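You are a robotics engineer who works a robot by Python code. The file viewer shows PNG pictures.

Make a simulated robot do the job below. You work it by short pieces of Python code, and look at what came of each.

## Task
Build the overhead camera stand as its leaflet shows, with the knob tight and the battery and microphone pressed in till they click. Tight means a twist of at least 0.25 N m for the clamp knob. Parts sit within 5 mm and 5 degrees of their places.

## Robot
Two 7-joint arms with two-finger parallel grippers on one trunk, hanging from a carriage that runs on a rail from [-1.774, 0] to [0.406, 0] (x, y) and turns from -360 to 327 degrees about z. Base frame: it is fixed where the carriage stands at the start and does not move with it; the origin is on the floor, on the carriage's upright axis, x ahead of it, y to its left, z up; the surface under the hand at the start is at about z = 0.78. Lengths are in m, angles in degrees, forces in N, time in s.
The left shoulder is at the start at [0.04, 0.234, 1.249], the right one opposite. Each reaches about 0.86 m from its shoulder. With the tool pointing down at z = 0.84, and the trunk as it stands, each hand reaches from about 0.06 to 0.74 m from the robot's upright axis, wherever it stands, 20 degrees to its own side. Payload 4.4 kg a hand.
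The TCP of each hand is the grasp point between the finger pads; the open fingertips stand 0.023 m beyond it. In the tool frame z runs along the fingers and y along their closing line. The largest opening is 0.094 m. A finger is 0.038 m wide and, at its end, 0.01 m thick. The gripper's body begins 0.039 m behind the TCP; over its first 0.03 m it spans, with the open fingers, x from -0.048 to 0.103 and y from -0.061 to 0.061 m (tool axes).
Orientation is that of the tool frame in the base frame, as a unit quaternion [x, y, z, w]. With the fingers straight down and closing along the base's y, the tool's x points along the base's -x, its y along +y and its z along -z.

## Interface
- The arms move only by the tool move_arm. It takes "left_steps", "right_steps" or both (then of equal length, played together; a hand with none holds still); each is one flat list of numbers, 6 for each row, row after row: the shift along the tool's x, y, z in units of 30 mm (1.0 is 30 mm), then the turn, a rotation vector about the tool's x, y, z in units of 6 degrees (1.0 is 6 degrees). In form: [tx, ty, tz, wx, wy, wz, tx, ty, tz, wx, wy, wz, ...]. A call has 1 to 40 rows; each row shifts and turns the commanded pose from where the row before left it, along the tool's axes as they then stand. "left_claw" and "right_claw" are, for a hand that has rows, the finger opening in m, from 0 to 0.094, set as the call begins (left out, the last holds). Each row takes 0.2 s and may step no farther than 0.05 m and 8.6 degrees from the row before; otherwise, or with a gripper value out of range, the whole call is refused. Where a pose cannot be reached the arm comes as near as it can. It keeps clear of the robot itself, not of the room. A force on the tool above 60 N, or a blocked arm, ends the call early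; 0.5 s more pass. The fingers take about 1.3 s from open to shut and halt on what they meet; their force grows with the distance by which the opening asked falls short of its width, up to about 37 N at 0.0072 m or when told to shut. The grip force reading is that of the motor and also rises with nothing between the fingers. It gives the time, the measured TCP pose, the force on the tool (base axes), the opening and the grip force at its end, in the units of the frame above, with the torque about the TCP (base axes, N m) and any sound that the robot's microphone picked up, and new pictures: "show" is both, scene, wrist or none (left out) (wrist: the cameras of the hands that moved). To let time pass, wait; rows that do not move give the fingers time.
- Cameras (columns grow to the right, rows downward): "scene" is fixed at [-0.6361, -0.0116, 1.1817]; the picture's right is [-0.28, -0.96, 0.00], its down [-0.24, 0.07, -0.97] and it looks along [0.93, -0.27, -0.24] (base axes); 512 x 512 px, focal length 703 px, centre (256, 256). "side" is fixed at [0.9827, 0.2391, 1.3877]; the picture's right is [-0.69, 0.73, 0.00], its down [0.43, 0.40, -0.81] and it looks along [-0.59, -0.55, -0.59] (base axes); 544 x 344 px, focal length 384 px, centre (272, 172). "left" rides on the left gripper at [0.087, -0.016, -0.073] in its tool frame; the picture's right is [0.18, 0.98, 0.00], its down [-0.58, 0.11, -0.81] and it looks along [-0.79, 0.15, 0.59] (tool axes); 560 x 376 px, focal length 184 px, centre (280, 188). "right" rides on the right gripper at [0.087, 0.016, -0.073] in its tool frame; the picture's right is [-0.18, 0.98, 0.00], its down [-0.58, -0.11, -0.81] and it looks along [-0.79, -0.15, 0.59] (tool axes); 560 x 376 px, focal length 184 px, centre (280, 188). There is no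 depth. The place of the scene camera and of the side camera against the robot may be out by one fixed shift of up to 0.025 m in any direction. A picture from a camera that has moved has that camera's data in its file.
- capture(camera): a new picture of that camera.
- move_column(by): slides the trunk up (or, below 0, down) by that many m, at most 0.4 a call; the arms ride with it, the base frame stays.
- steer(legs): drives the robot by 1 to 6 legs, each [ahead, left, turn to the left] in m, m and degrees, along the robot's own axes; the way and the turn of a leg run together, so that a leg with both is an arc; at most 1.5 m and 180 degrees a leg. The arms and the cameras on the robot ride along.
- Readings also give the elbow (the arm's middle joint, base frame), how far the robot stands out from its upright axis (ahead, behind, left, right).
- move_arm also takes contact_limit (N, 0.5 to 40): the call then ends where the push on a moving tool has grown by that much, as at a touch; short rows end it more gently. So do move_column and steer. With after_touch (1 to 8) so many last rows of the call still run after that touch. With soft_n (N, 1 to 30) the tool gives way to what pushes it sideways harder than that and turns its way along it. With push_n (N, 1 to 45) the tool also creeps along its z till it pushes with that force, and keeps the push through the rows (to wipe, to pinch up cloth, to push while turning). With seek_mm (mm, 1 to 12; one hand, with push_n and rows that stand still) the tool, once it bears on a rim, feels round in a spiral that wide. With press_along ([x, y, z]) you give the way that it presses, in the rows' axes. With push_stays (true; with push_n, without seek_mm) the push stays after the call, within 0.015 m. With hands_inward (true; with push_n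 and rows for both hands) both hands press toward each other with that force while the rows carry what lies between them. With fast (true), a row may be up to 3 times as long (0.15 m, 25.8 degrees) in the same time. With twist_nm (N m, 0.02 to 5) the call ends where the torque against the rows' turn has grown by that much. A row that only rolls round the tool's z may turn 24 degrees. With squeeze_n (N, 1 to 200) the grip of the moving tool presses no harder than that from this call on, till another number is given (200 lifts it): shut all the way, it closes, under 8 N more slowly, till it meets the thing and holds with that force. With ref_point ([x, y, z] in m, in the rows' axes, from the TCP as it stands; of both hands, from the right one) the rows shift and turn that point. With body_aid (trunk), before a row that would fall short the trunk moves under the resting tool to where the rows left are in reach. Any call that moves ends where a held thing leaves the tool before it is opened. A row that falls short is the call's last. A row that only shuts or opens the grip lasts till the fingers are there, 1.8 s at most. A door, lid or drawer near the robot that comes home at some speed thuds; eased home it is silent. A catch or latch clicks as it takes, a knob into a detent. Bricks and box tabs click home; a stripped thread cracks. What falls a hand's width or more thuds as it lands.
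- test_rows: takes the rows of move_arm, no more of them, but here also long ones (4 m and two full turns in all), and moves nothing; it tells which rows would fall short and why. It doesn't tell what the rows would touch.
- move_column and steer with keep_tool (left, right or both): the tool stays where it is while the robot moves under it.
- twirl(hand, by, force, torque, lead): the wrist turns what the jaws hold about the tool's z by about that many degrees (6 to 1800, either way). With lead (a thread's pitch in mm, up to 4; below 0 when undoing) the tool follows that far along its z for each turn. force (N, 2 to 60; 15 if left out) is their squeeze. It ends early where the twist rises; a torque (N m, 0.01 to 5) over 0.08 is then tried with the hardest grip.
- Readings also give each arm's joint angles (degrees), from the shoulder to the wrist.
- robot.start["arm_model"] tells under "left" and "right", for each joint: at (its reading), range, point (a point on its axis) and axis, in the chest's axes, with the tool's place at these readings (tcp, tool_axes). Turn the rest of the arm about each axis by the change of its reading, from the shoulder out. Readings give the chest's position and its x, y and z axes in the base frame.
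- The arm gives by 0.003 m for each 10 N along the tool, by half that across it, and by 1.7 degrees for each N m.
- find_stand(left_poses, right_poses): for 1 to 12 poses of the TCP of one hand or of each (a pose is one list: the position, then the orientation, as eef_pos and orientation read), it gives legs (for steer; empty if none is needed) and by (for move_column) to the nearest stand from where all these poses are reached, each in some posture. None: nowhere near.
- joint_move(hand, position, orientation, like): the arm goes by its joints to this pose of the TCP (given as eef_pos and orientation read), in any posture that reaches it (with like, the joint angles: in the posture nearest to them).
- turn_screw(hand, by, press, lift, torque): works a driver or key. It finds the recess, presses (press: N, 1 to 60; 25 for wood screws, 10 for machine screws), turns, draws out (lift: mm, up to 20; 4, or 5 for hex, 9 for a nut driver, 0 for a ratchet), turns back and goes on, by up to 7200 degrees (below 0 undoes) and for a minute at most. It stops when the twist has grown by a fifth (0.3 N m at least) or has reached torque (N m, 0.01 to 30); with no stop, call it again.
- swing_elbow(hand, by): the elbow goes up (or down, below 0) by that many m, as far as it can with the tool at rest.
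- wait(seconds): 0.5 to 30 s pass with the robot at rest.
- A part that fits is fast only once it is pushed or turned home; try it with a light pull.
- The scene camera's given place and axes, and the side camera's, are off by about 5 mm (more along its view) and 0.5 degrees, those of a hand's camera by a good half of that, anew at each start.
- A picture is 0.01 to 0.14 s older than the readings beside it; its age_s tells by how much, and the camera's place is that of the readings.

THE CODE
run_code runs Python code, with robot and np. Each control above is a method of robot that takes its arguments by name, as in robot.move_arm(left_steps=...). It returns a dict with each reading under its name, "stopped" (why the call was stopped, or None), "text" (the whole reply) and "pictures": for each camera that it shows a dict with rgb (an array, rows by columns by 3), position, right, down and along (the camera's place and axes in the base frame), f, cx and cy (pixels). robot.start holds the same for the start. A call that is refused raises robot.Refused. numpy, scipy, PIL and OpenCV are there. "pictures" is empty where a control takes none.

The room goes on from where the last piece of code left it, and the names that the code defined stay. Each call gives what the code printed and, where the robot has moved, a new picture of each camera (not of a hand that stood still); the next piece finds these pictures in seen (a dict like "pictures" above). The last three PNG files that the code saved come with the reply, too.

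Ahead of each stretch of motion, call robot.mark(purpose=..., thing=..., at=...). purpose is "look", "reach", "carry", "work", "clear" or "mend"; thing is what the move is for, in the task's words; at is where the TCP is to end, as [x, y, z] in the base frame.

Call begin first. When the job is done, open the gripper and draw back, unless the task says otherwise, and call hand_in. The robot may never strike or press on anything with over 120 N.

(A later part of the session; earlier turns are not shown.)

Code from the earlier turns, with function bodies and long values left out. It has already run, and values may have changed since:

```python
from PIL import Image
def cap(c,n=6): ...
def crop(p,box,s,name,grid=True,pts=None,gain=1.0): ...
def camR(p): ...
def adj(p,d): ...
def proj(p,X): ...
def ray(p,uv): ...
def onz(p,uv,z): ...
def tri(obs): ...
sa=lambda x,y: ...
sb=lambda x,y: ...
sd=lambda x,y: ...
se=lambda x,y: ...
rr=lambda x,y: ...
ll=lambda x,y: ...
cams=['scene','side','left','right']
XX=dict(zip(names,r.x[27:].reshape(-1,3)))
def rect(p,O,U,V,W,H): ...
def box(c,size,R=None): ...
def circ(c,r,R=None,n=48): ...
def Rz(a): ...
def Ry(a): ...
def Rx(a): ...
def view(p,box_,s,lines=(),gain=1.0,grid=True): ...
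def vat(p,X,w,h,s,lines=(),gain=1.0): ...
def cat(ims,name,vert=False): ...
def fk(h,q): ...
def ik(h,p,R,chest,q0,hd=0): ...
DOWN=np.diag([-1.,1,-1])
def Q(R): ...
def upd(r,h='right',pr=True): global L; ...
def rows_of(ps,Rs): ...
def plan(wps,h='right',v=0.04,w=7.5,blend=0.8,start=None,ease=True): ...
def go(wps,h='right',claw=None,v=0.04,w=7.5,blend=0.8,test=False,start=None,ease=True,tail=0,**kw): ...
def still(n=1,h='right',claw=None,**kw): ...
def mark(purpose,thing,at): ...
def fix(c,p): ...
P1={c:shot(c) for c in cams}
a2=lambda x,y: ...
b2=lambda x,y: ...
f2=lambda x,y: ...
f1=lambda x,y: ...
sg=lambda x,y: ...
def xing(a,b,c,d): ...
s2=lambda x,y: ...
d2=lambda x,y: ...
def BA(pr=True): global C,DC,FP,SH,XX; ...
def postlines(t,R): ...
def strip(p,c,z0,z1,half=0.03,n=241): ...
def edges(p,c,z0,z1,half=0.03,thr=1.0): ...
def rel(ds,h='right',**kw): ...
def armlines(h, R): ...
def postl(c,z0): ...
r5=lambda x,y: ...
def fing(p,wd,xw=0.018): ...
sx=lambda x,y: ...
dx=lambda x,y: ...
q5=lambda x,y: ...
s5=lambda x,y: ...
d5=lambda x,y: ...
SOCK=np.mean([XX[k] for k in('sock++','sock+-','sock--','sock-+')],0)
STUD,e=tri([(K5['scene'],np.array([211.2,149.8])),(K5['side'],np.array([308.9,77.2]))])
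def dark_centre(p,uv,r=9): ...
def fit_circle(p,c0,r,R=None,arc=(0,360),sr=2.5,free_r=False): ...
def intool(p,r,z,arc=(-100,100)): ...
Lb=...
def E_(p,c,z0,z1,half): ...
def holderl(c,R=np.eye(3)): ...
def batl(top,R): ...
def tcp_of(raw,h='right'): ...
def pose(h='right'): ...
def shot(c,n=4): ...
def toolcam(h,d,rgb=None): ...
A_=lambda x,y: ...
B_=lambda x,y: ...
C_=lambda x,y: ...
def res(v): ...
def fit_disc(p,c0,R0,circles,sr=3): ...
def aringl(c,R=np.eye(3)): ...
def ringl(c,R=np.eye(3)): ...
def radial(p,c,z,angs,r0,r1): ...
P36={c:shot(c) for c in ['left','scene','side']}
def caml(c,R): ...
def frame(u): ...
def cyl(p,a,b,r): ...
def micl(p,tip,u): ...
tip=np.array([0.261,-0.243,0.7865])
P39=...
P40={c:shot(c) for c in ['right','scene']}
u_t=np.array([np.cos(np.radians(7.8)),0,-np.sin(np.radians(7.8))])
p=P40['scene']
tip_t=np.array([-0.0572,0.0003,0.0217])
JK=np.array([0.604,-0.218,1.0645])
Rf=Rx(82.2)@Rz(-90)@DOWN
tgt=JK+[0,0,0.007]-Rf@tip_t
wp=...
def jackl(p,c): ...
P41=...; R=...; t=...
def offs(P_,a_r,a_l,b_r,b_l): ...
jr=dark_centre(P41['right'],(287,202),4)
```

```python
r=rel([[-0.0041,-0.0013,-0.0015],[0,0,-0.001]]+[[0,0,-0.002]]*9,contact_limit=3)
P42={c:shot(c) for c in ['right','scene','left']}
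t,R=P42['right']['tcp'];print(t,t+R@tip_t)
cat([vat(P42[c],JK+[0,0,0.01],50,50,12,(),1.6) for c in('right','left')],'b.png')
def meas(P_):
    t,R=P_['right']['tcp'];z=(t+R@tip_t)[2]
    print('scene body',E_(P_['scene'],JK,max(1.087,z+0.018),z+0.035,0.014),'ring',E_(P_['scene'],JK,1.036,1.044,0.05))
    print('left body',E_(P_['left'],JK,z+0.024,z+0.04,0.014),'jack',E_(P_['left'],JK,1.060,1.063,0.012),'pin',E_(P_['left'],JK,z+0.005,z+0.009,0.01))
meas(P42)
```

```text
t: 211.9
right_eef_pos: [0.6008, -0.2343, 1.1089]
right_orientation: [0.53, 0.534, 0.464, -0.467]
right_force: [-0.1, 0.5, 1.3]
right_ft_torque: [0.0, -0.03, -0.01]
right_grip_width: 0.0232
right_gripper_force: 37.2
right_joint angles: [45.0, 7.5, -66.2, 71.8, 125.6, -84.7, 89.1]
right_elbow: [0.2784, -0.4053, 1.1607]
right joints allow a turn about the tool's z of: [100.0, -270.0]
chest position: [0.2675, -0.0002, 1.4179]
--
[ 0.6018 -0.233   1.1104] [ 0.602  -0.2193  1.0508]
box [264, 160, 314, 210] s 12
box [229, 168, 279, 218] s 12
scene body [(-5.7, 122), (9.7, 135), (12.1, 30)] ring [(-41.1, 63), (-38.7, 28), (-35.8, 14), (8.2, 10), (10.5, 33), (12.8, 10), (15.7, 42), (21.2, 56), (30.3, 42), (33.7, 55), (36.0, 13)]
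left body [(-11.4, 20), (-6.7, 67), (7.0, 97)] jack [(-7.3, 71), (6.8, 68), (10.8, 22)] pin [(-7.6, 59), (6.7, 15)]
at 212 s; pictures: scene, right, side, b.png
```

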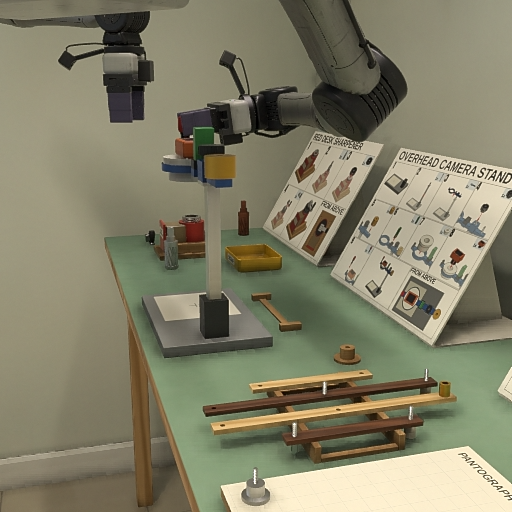

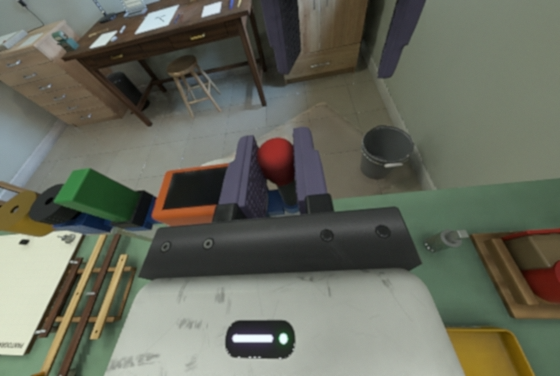

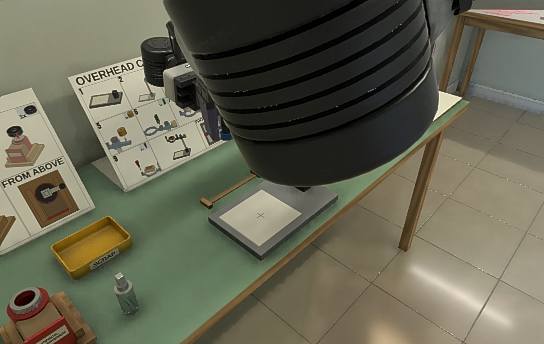

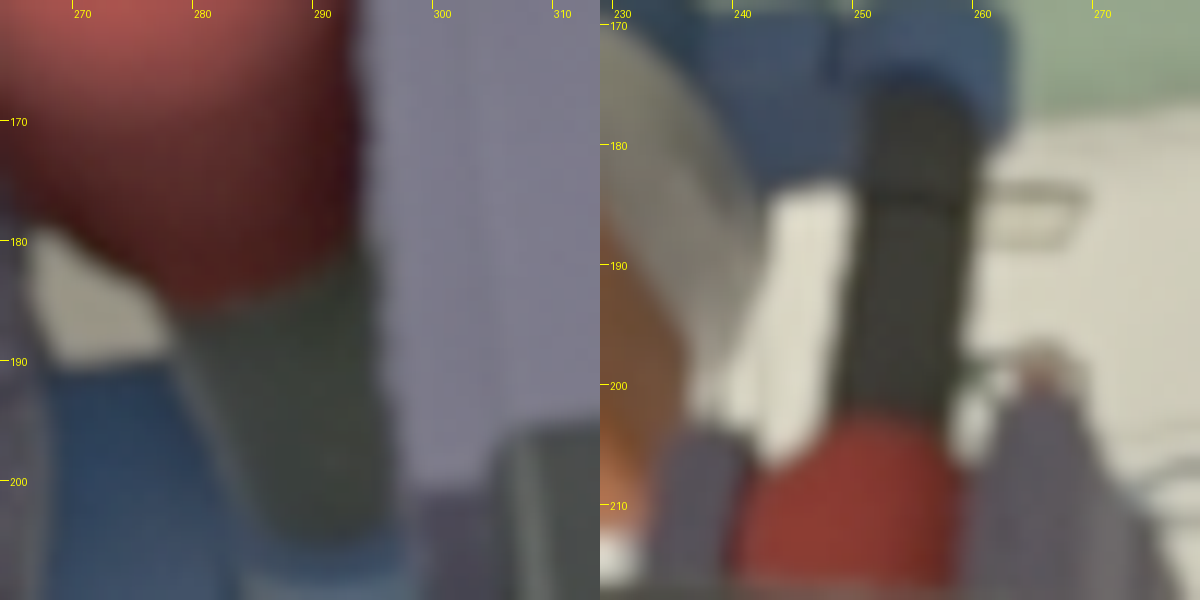

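```python
mark('work','microphone',t-[0,0,0.002])
r=still(6,push_n=10,press_along=[float(x) for x in R.T@[0,0,-1]])
P43={c:shot(c) for c in ['right','scene','left']}
t,R=P43['right']['tcp'];print(t,t+R@tip_t)
cat([vat(P43[c],JK+[0,0,0.01],50,50,12,(),1.6) for c in('right','left')],'b.png')
```

```text
t: 213.3
right_eef_pos: [0.6021, -0.2348, 1.1075]
right_orientation: [0.532, 0.532, 0.464, -0.468]
right_force: [0.2, 0.2, 11.2]
right_mean force: [0.61, 0.43, 7.07]
right_ft_torque: [0.11, 0.25, -0.01]
right_grip_width: 0.0232
right_gripper_force: 37.1
right_joint angles: [44.9, 7.3, -66.2, 71.2, 125.7, -84.9, 89.0]
right_elbow: [0.2744, -0.4036, 1.1627]
right joints allow a turn about the tool's z of: [100.0, -260.0]
chest position: [0.2679, -0.0004, 1.418]
heard: snap
--
[ 0.6028 -0.2335  1.1083] [ 0.6028 -0.2195  1.0488]
box [263, 159, 313, 209] s 12
box [229, 168, 279, 218] s 12
at 213 s; pictures: scene, side, b.png
```

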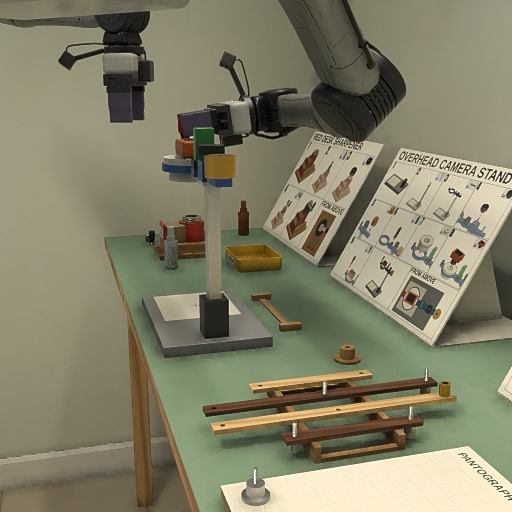

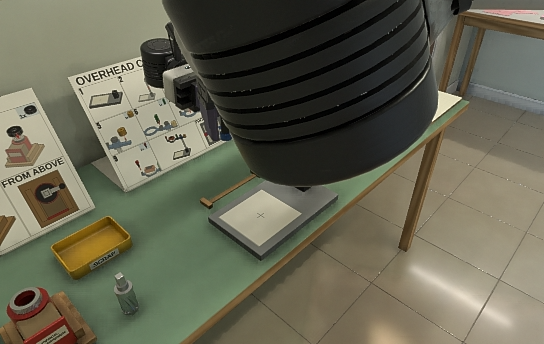

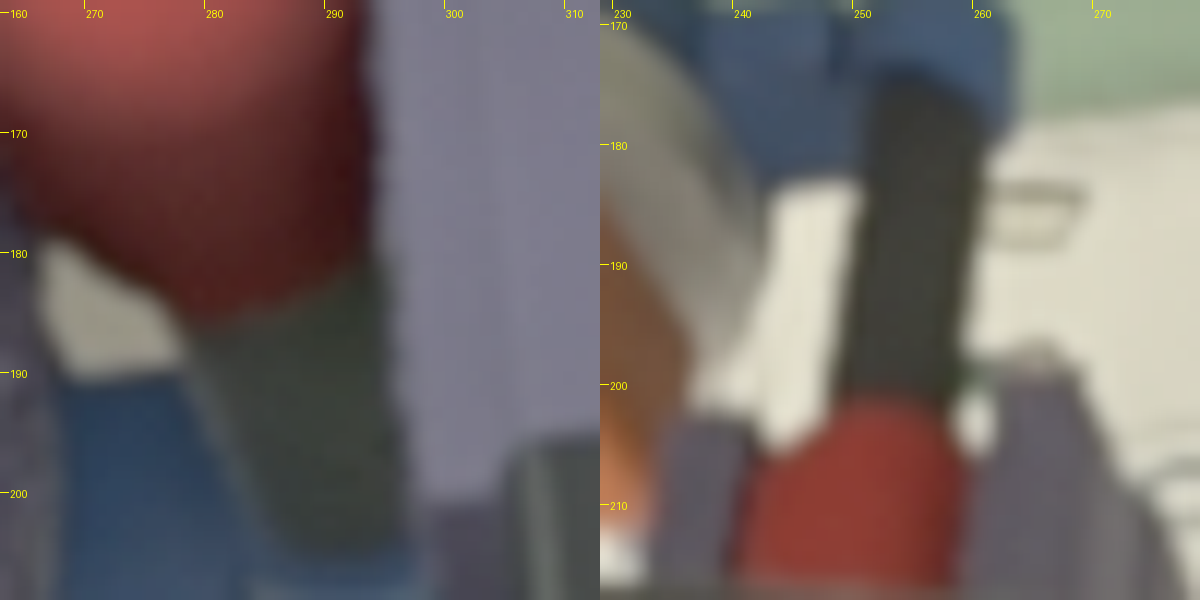

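```python
r=rel([[0,0,0.001]]*5+[[0,0,0]]*3)
P44={c:shot(c) for c in ['right','scene','left']}
t,R=P44['right']['tcp'];print(t)
cat([vat(P44[c],JK+[0,0,0.01],50,50,12,(),1.6) for c in('right','left')],'b.png')
```

```text
t: 215.0
right_eef_pos: [0.6, -0.2341, 1.1099]
right_orientation: [0.533, 0.532, 0.464, -0.467]
right_force: [-0.7, 0.5, -0.9]
right_mean force: [0.32, 0.19, -0.57]
right_ft_torque: [0.04, 0.1, -0.06]
right_grip_width: 0.0232
right_gripper_force: 36.6
right_joint angles: [44.9, 7.6, -66.1, 71.9, 125.5, -84.7, 89.4]
right_elbow: [0.2775, -0.4035, 1.1621]
right joints allow a turn about the tool's z of: [100.0, -270.0]
chest position: [0.2674, -0.0002, 1.4179]
--
[ 0.6008 -0.2337  1.1111]
box [265, 159, 315, 209] s 12
box [229, 168, 279, 218] s 12
at 215 s; pictures: scene, side, b.png
```

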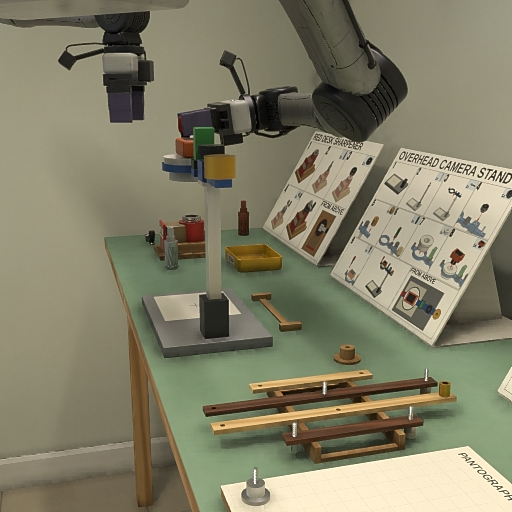

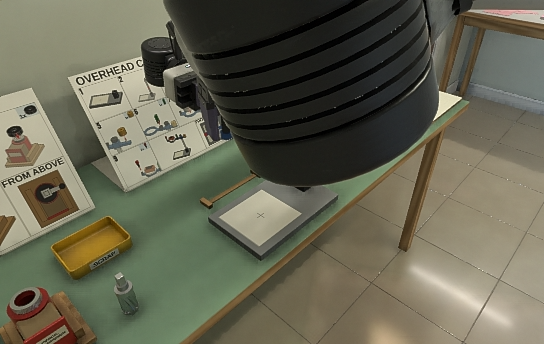

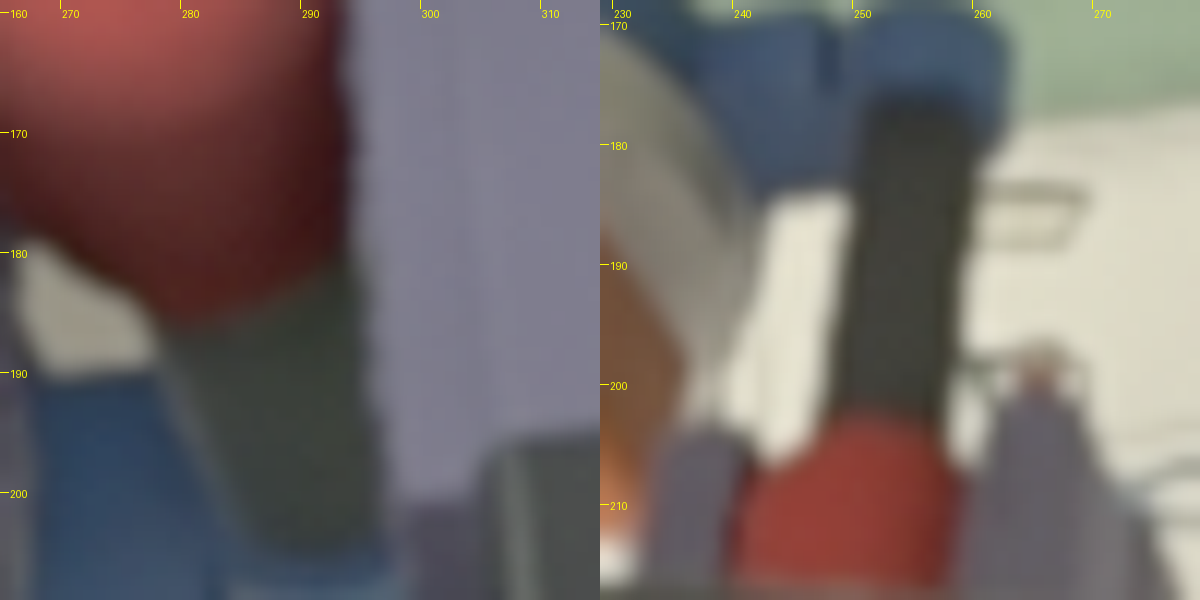

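```python
r=rel([[0,0,0.001]]*2+[[0,0,0]]*3)
P45={c:shot(c) for c in ['right','scene','left']}
t,R=P45['right']['tcp'];print(t)
cat([view(P_['left'],(235,165,275,215),10,(),1.6) for P_ in(P42,P44,P45)],'b.png')
```

```text
t: 216.1
right_eef_pos: [0.5997, -0.2347, 1.1106]
right_orientation: [0.533, 0.533, 0.462, -0.468]
right_force: [-2.1, 0.4, -3.3]
right_mean force: [-1.92, -0.05, -2.77]
right_ft_torque: [-0.03, 0.18, 0.04]
right_grip_width: 0.0232
right_gripper_force: 36.8
right_joint angles: [45.0, 7.7, -66.1, 72.2, 125.5, -84.6, 89.8]
right_elbow: [0.2775, -0.4035, 1.1621]
right joints allow a turn about the tool's z of: [100.0, -270.0]
chest position: [0.2671, -0.0002, 1.4179]
--
[ 0.5989 -0.2337  1.1111]
at 216 s; pictures: scene, side, b.png
```

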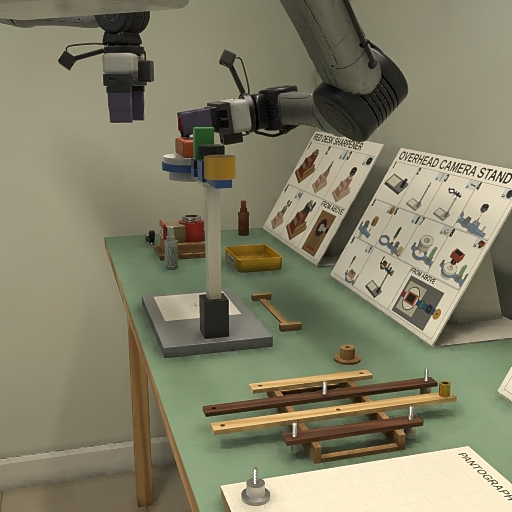

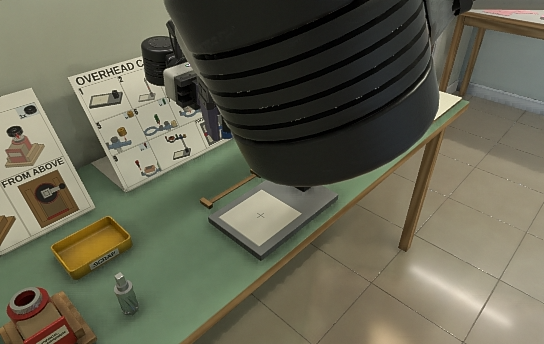

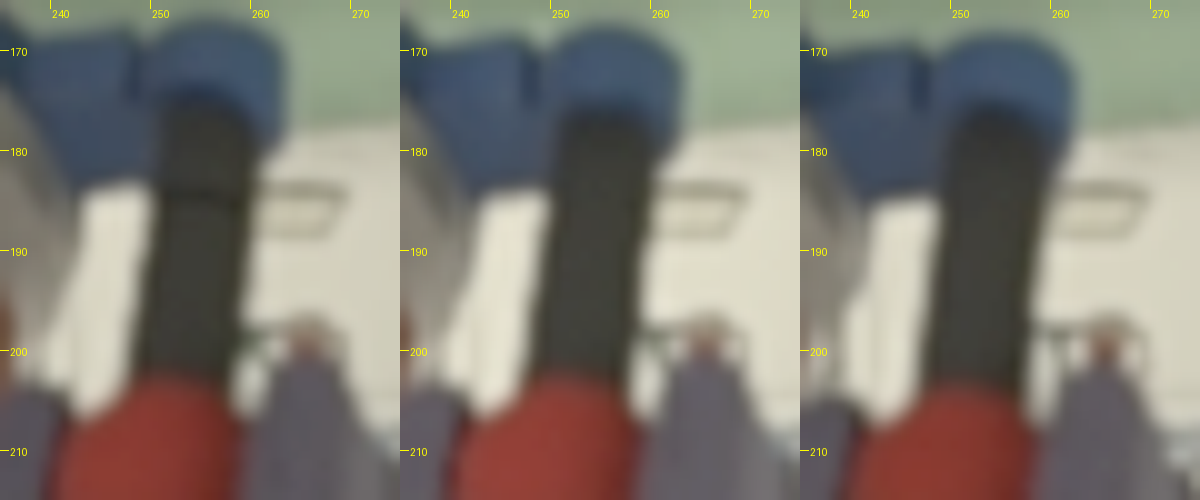

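```python
t,R=pose();tl,Rl=pose('left')
wr_=[(t+[0.002,-0.05,0.014],R),(t+[-0.03,-0.15,0.04],R)]
wl_=[(tl+[0.07,0.05,0.05],Rl)]
rl=rows_of(*plan(wl_,'left',v=0.022));rr_=rows_of(*plan(wr_,'right',blend=0.4,v=0.03))
n=max(len(rl),len(rr_))+12;rl+=[0.]*(n-len(rl));rr_+=[0.]*(n-len(rr_))
tx=robot.test_rows(left_steps=rl,right_steps=rr_)['text'];print(n//6,tx)
if tx.startswith('every'):
    mark('clear','microphone',wr_[-1][0])
    rel([[0.0005,0,-0.0013],[0,0,0],[0,0,0]],claw=0.036)
    r=robot.move_arm(left_steps=rl,right_steps=rr_,right_claw=0.04);upd(r,pr=False);print(r['text'])
    P46={c:shot(c) for c in cams}
    view(P46['right'],(60,80,400,240),4,(),1.3).save('a.png')
    view(P46['left'],(60,60,340,230),5,(),1.3).save('b.png')
    view(P46['scene'],(130,95,290,370),4,Lb,1.2).save('c.png')
```

```text
9 every row is in reach
t: 217.0
right_eef_pos: [0.6019, -0.2357, 1.1101]
right_orientation: [0.533, 0.535, 0.463, -0.464]
right_force: [-0.6, -0.1, -0.5]
right_mean force: [-0.28, -0.01, -0.76]
right_ft_torque: [0.01, -0.01, -0.02]
right_grip_width: 0.0363
right_gripper_force: 0.2
right_joint angles: [45.1, 7.6, -66.1, 72.0, 125.4, -84.7, 89.3]
right_elbow: [0.2775, -0.4035, 1.1621]
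right joints allow a turn about the tool's z of: [100.0, -270.0]
chest position: [0.2674, -0.0002, 1.4179]
--
t: 219.0
left_eef_pos: [0.7236, -0.0759, 1.1818]
left_orientation: [0.828, 0.56, -0.003, 0.0]
left_force: [0.1, -0.6, -0.5]
left_mean force: [0.06, 0.12, -0.35]
left_ft_torque: [0.0, 0.0, -0.02]
left_grip_width: 0.0693
left_gripper_force: 0.1
left_joint angles: [73.9, 70.9, -87.1, 135.3, 77.6, -84.8, 2.8]
left_elbow: [0.8318, 0.2321, 1.3769]
right_eef_pos: [0.572, -0.3873, 1.1495]
right_orientation: [0.532, 0.536, 0.463, -0.464]
right_force: [0.8, 0.7, 0.4]
right_mean force: [-0.34, -0.55, 0.1]
right_ft_torque: [-0.03, 0.01, 0.02]
right_grip_width: 0.04
right_gripper_force: 0.1
right_joint angles: [52.6, 14.4, -59.7, 61.2, 131.0, -101.7, 85.5]
right_elbow: [0.2613, -0.4592, 1.2091]
left joints allow a turn about the tool's z of: [170.0, -170.0]
right joints allow a turn about the tool's z of: [100.0, -260.0]
trunk travel left (down, up): [-0.556, 0.214]
robot x, y, heading: [0.2698, 0.0008, -49.6]
stands out: [0.67, 0.094, 0.646, 0.386]
chest position: [0.2675, -0.0002, 1.4179]
chest axes: [[0.6461, -0.7632, 0.0], [0.7632, 0.6461, 0.0001], [-0.0001, -0.0001, 1.0]]
at 219 s; pictures: scene, right, left, side, a.png, b.png, c.png
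```

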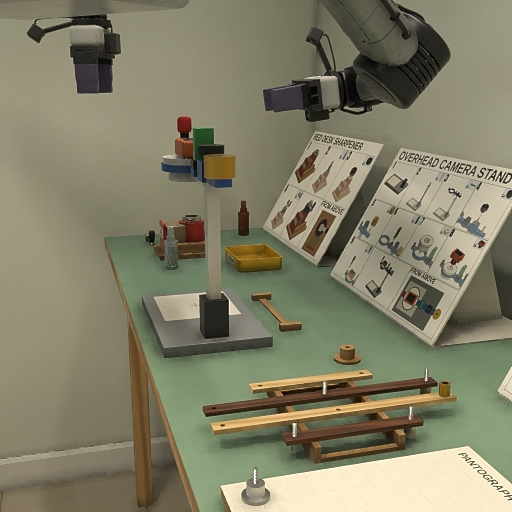

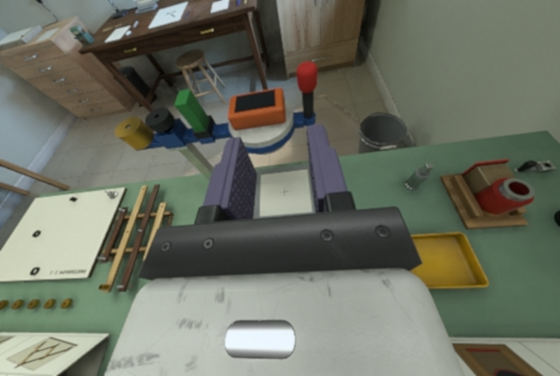

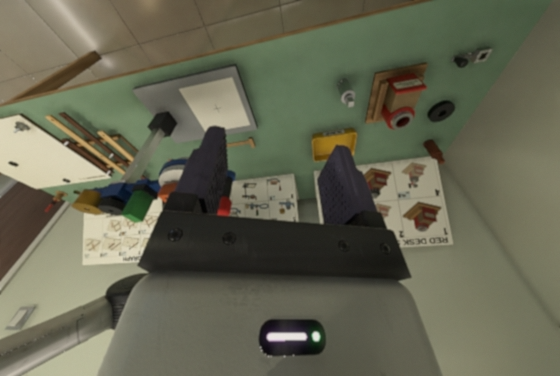

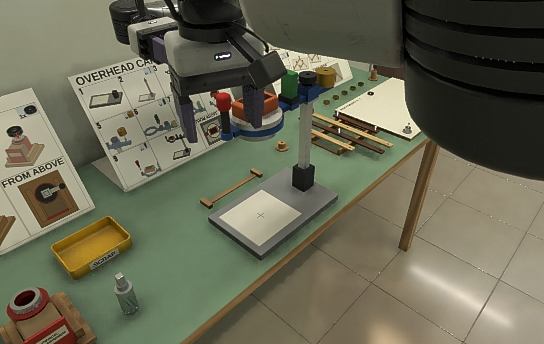

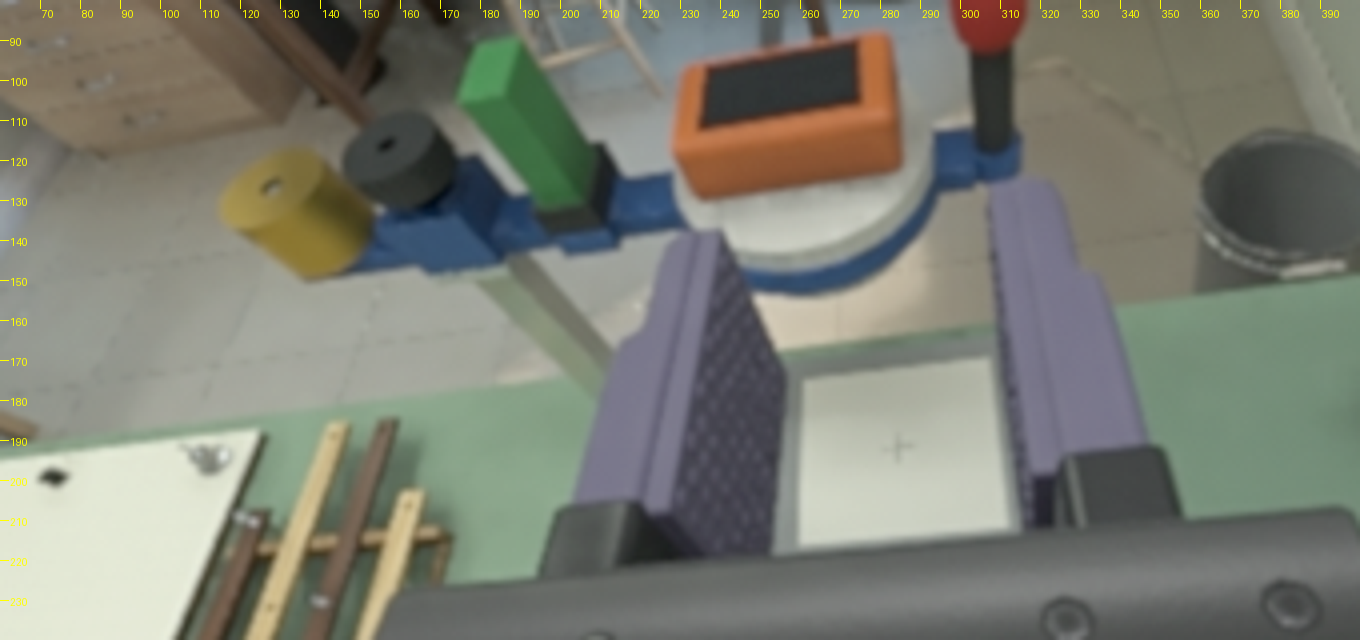

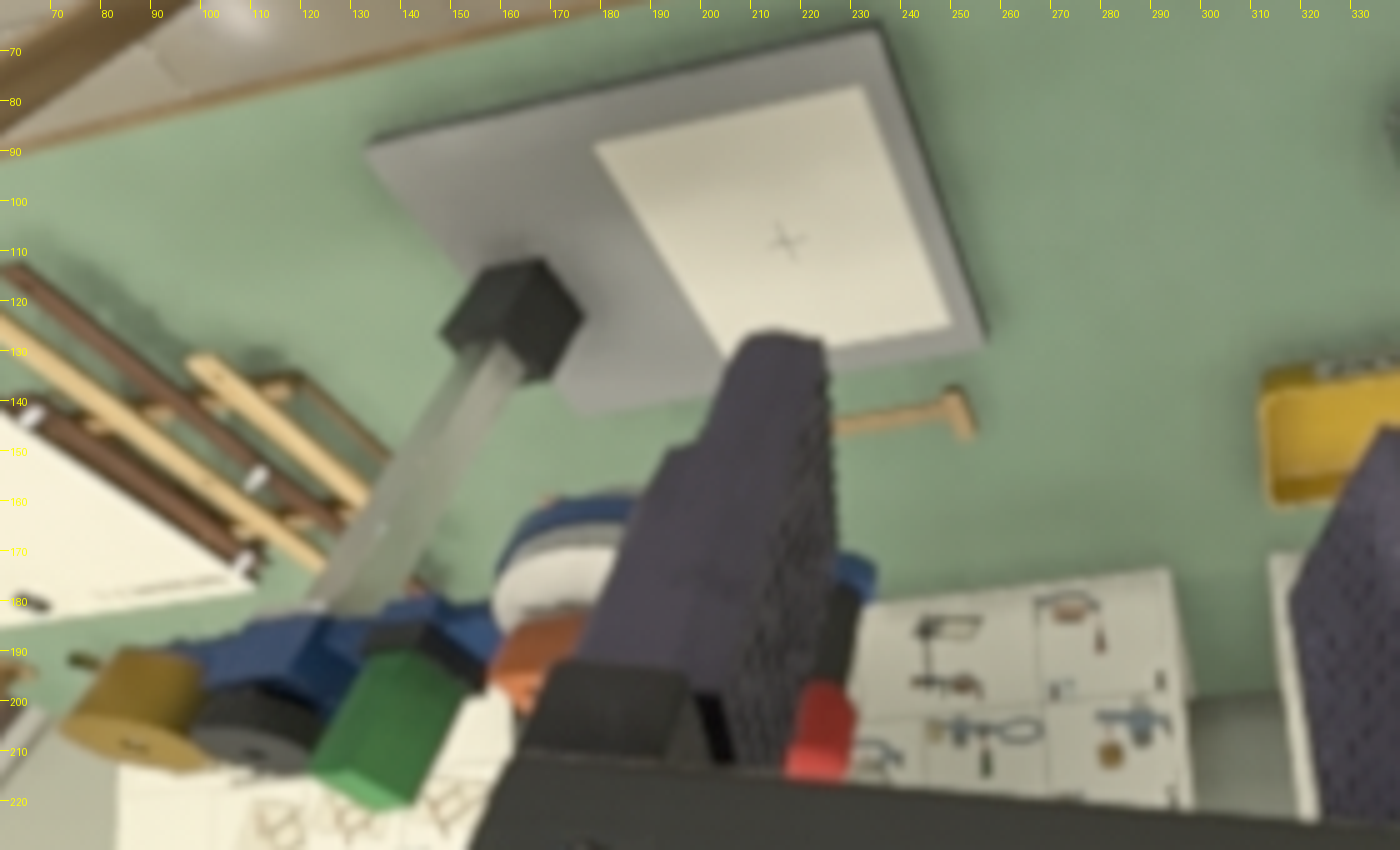

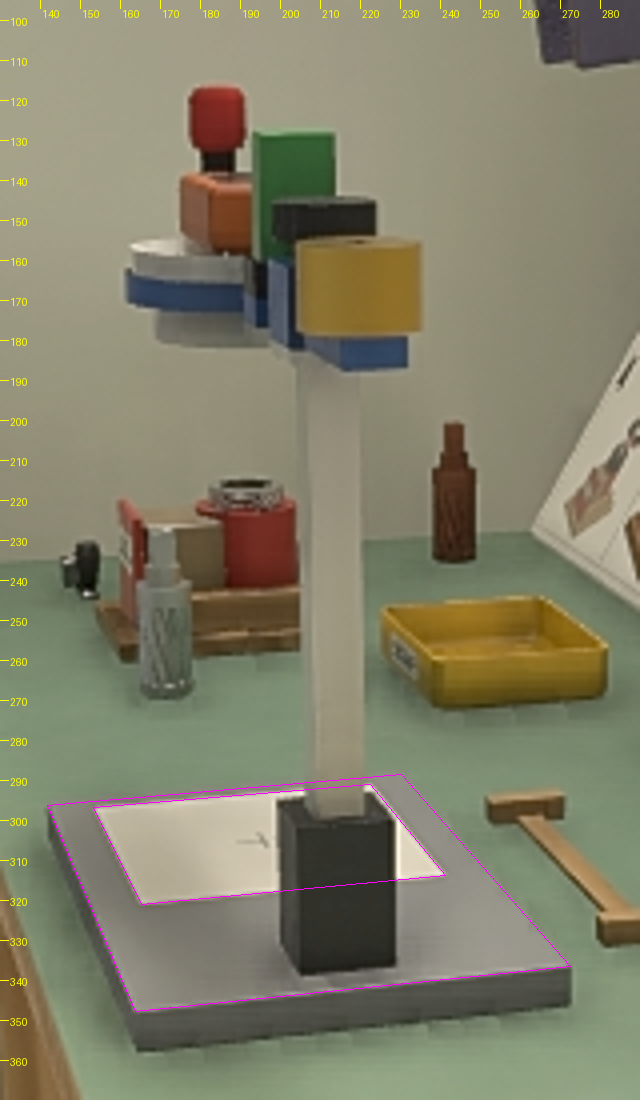

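```python
p=P46['right']
B=np.array([onz(p,(60+x/4,80+y/4),1.087) for x,y in[(706,68),(858,39),(861,104),(697,131)]]);print(B,B.mean(0))
for i in range(4):
    d=B[(i+1)%4]-B[i];print(round(np.linalg.norm(d),4),round(np.degrees(np.arctan2(d[1],d[0])),1))
sc,sd_=P46['scene'],P46['side']
NOM=np.array([0.3763+0.224,-0.2165+0.224*np.radians(0.2),0])
print('mic scene',E_(sc,NOM,1.10,1.112,0.02),strip(sc,NOM,1,1.1)[2]);print('mic side',E_(sd_,NOM,1.10,1.11,0.022),strip(sd_,NOM,1,1.1)[2])
print('knob scene',E_(sc,STUD,1.079,1.086,0.024),'side',E_(sd_,STUD,1.078,1.086,0.024))
print([ (k,XX[k]) for k in('paper++','paper+-','paper--','paper-+','cross','armhole','micsock')],SOCK)
view(sd_,(190,55,350,160),8,(),1.3).save('a.png')
d=np.abs(sd_['rgb'].astype(int)-P1['side']['rgb']).sum(2);d2_=np.abs(sc['rgb'].astype(int)-P1['scene']['rgb']).sum(2)
cat([Image.fromarray(np.clip(d*2,0,255).astype(np.uint8)),Image.fromarray(np.clip(d2_*2,0,255).astype(np.uint8))],'c.png')
```

```text
[[ 0.501  -0.2017  1.087 ]
 [ 0.5574 -0.2012  1.087 ]
 [ 0.558  -0.2354  1.087 ]
 [ 0.5007 -0.2348  1.087 ]] [ 0.5293 -0.2183  1.087 ]
0.0564 0.5
0.0342 -89.0
0.0573 179.4
0.0331 89.6
mic scene [(-12.6, 23), (-10.1, 82), (11.8, 14), (14.8, 71), (17.7, 27)] [-0.1743 -0.9847  0.    ]
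mic side [(-19.3, 20), (-17.0, 80), (7.8, 72), (11.5, 31), (14.6, 37), (16.8, 12), (21.4, 12)] [-0.7759  0.6309  0.    ]
knob scene [(-23.4, 51), (-19.2, 20), (19.1, 102)] side [(-23.0, 33), (-19.9, 63), (-16.8, 13), (17.1, 30), (19.8, 15)]
[('paper++', array([ 0.5958, -0.1498,  0.7987])), ('paper+-', array([ 0.5958, -0.2803,  0.7981])), ('paper--', array([ 0.4573, -0.2802,  0.7984])), ('paper-+', array([ 0.4573, -0.1504,  0.7991])), ('cross', array([ 0.5266, -0.2147,  0.7981])), ('armhole', array([ 0.4009, -0.4621,  0.8098])), ('micsock', array([ 0.6245, -0.4564,  0.8076]))] [ 0.3761 -0.2157  0.8587]
at 219 s; pictures: a.png, c.png
```

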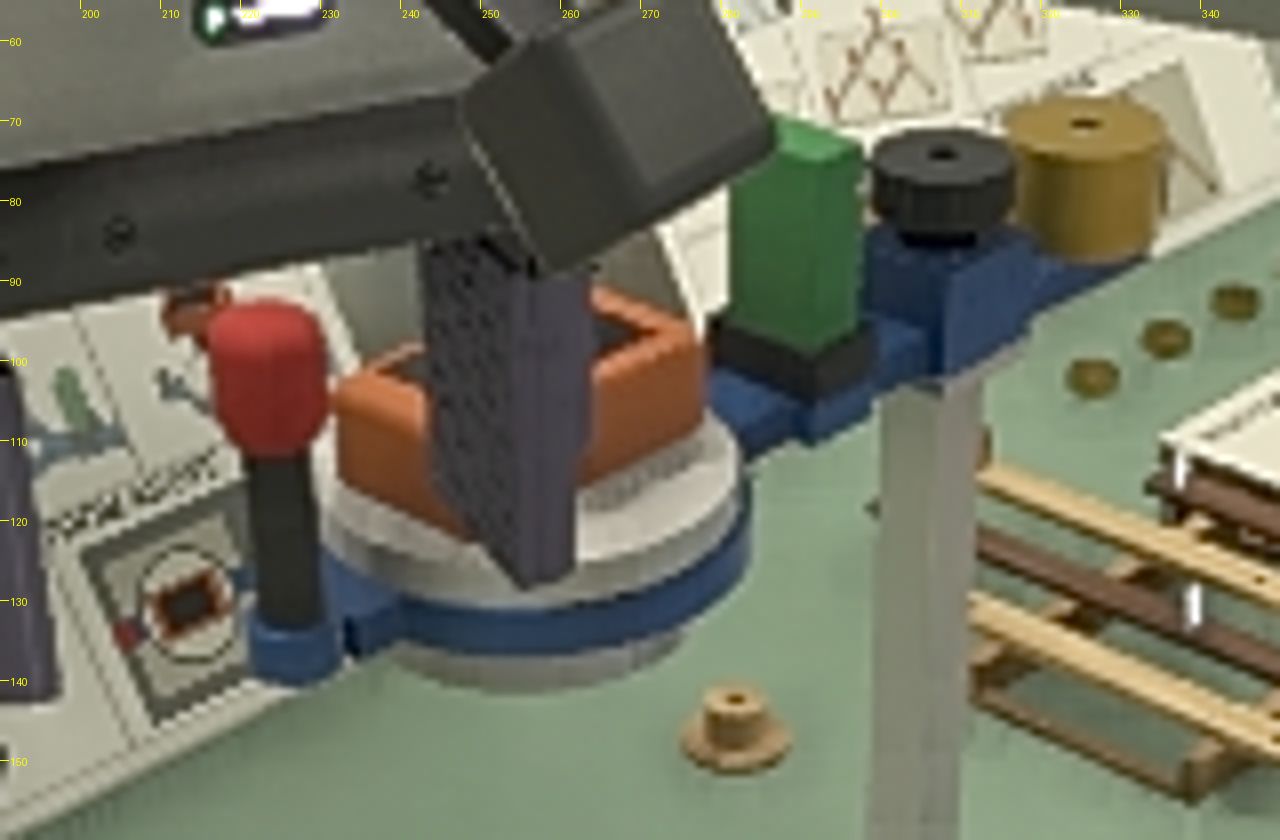

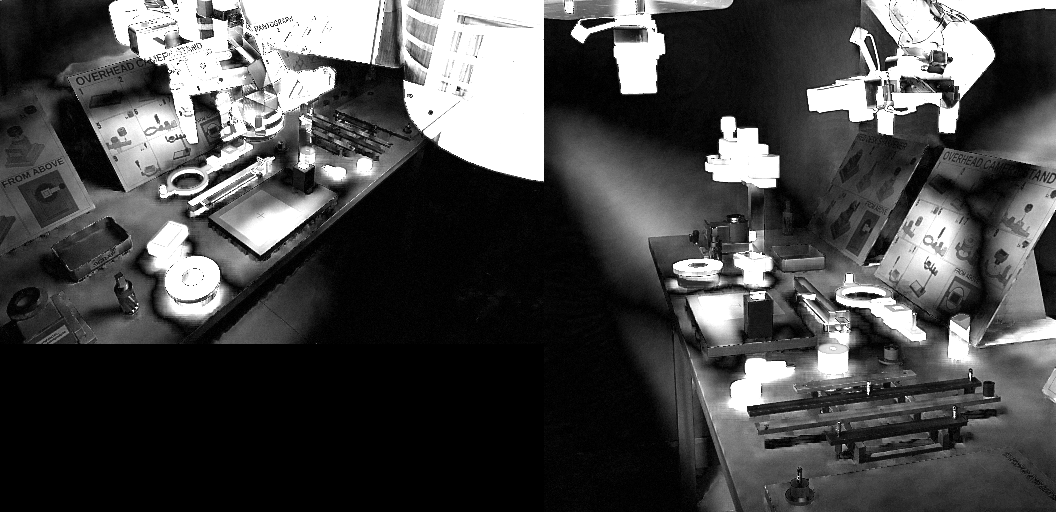

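Request:
hand_in()

```text
Handed in.
```

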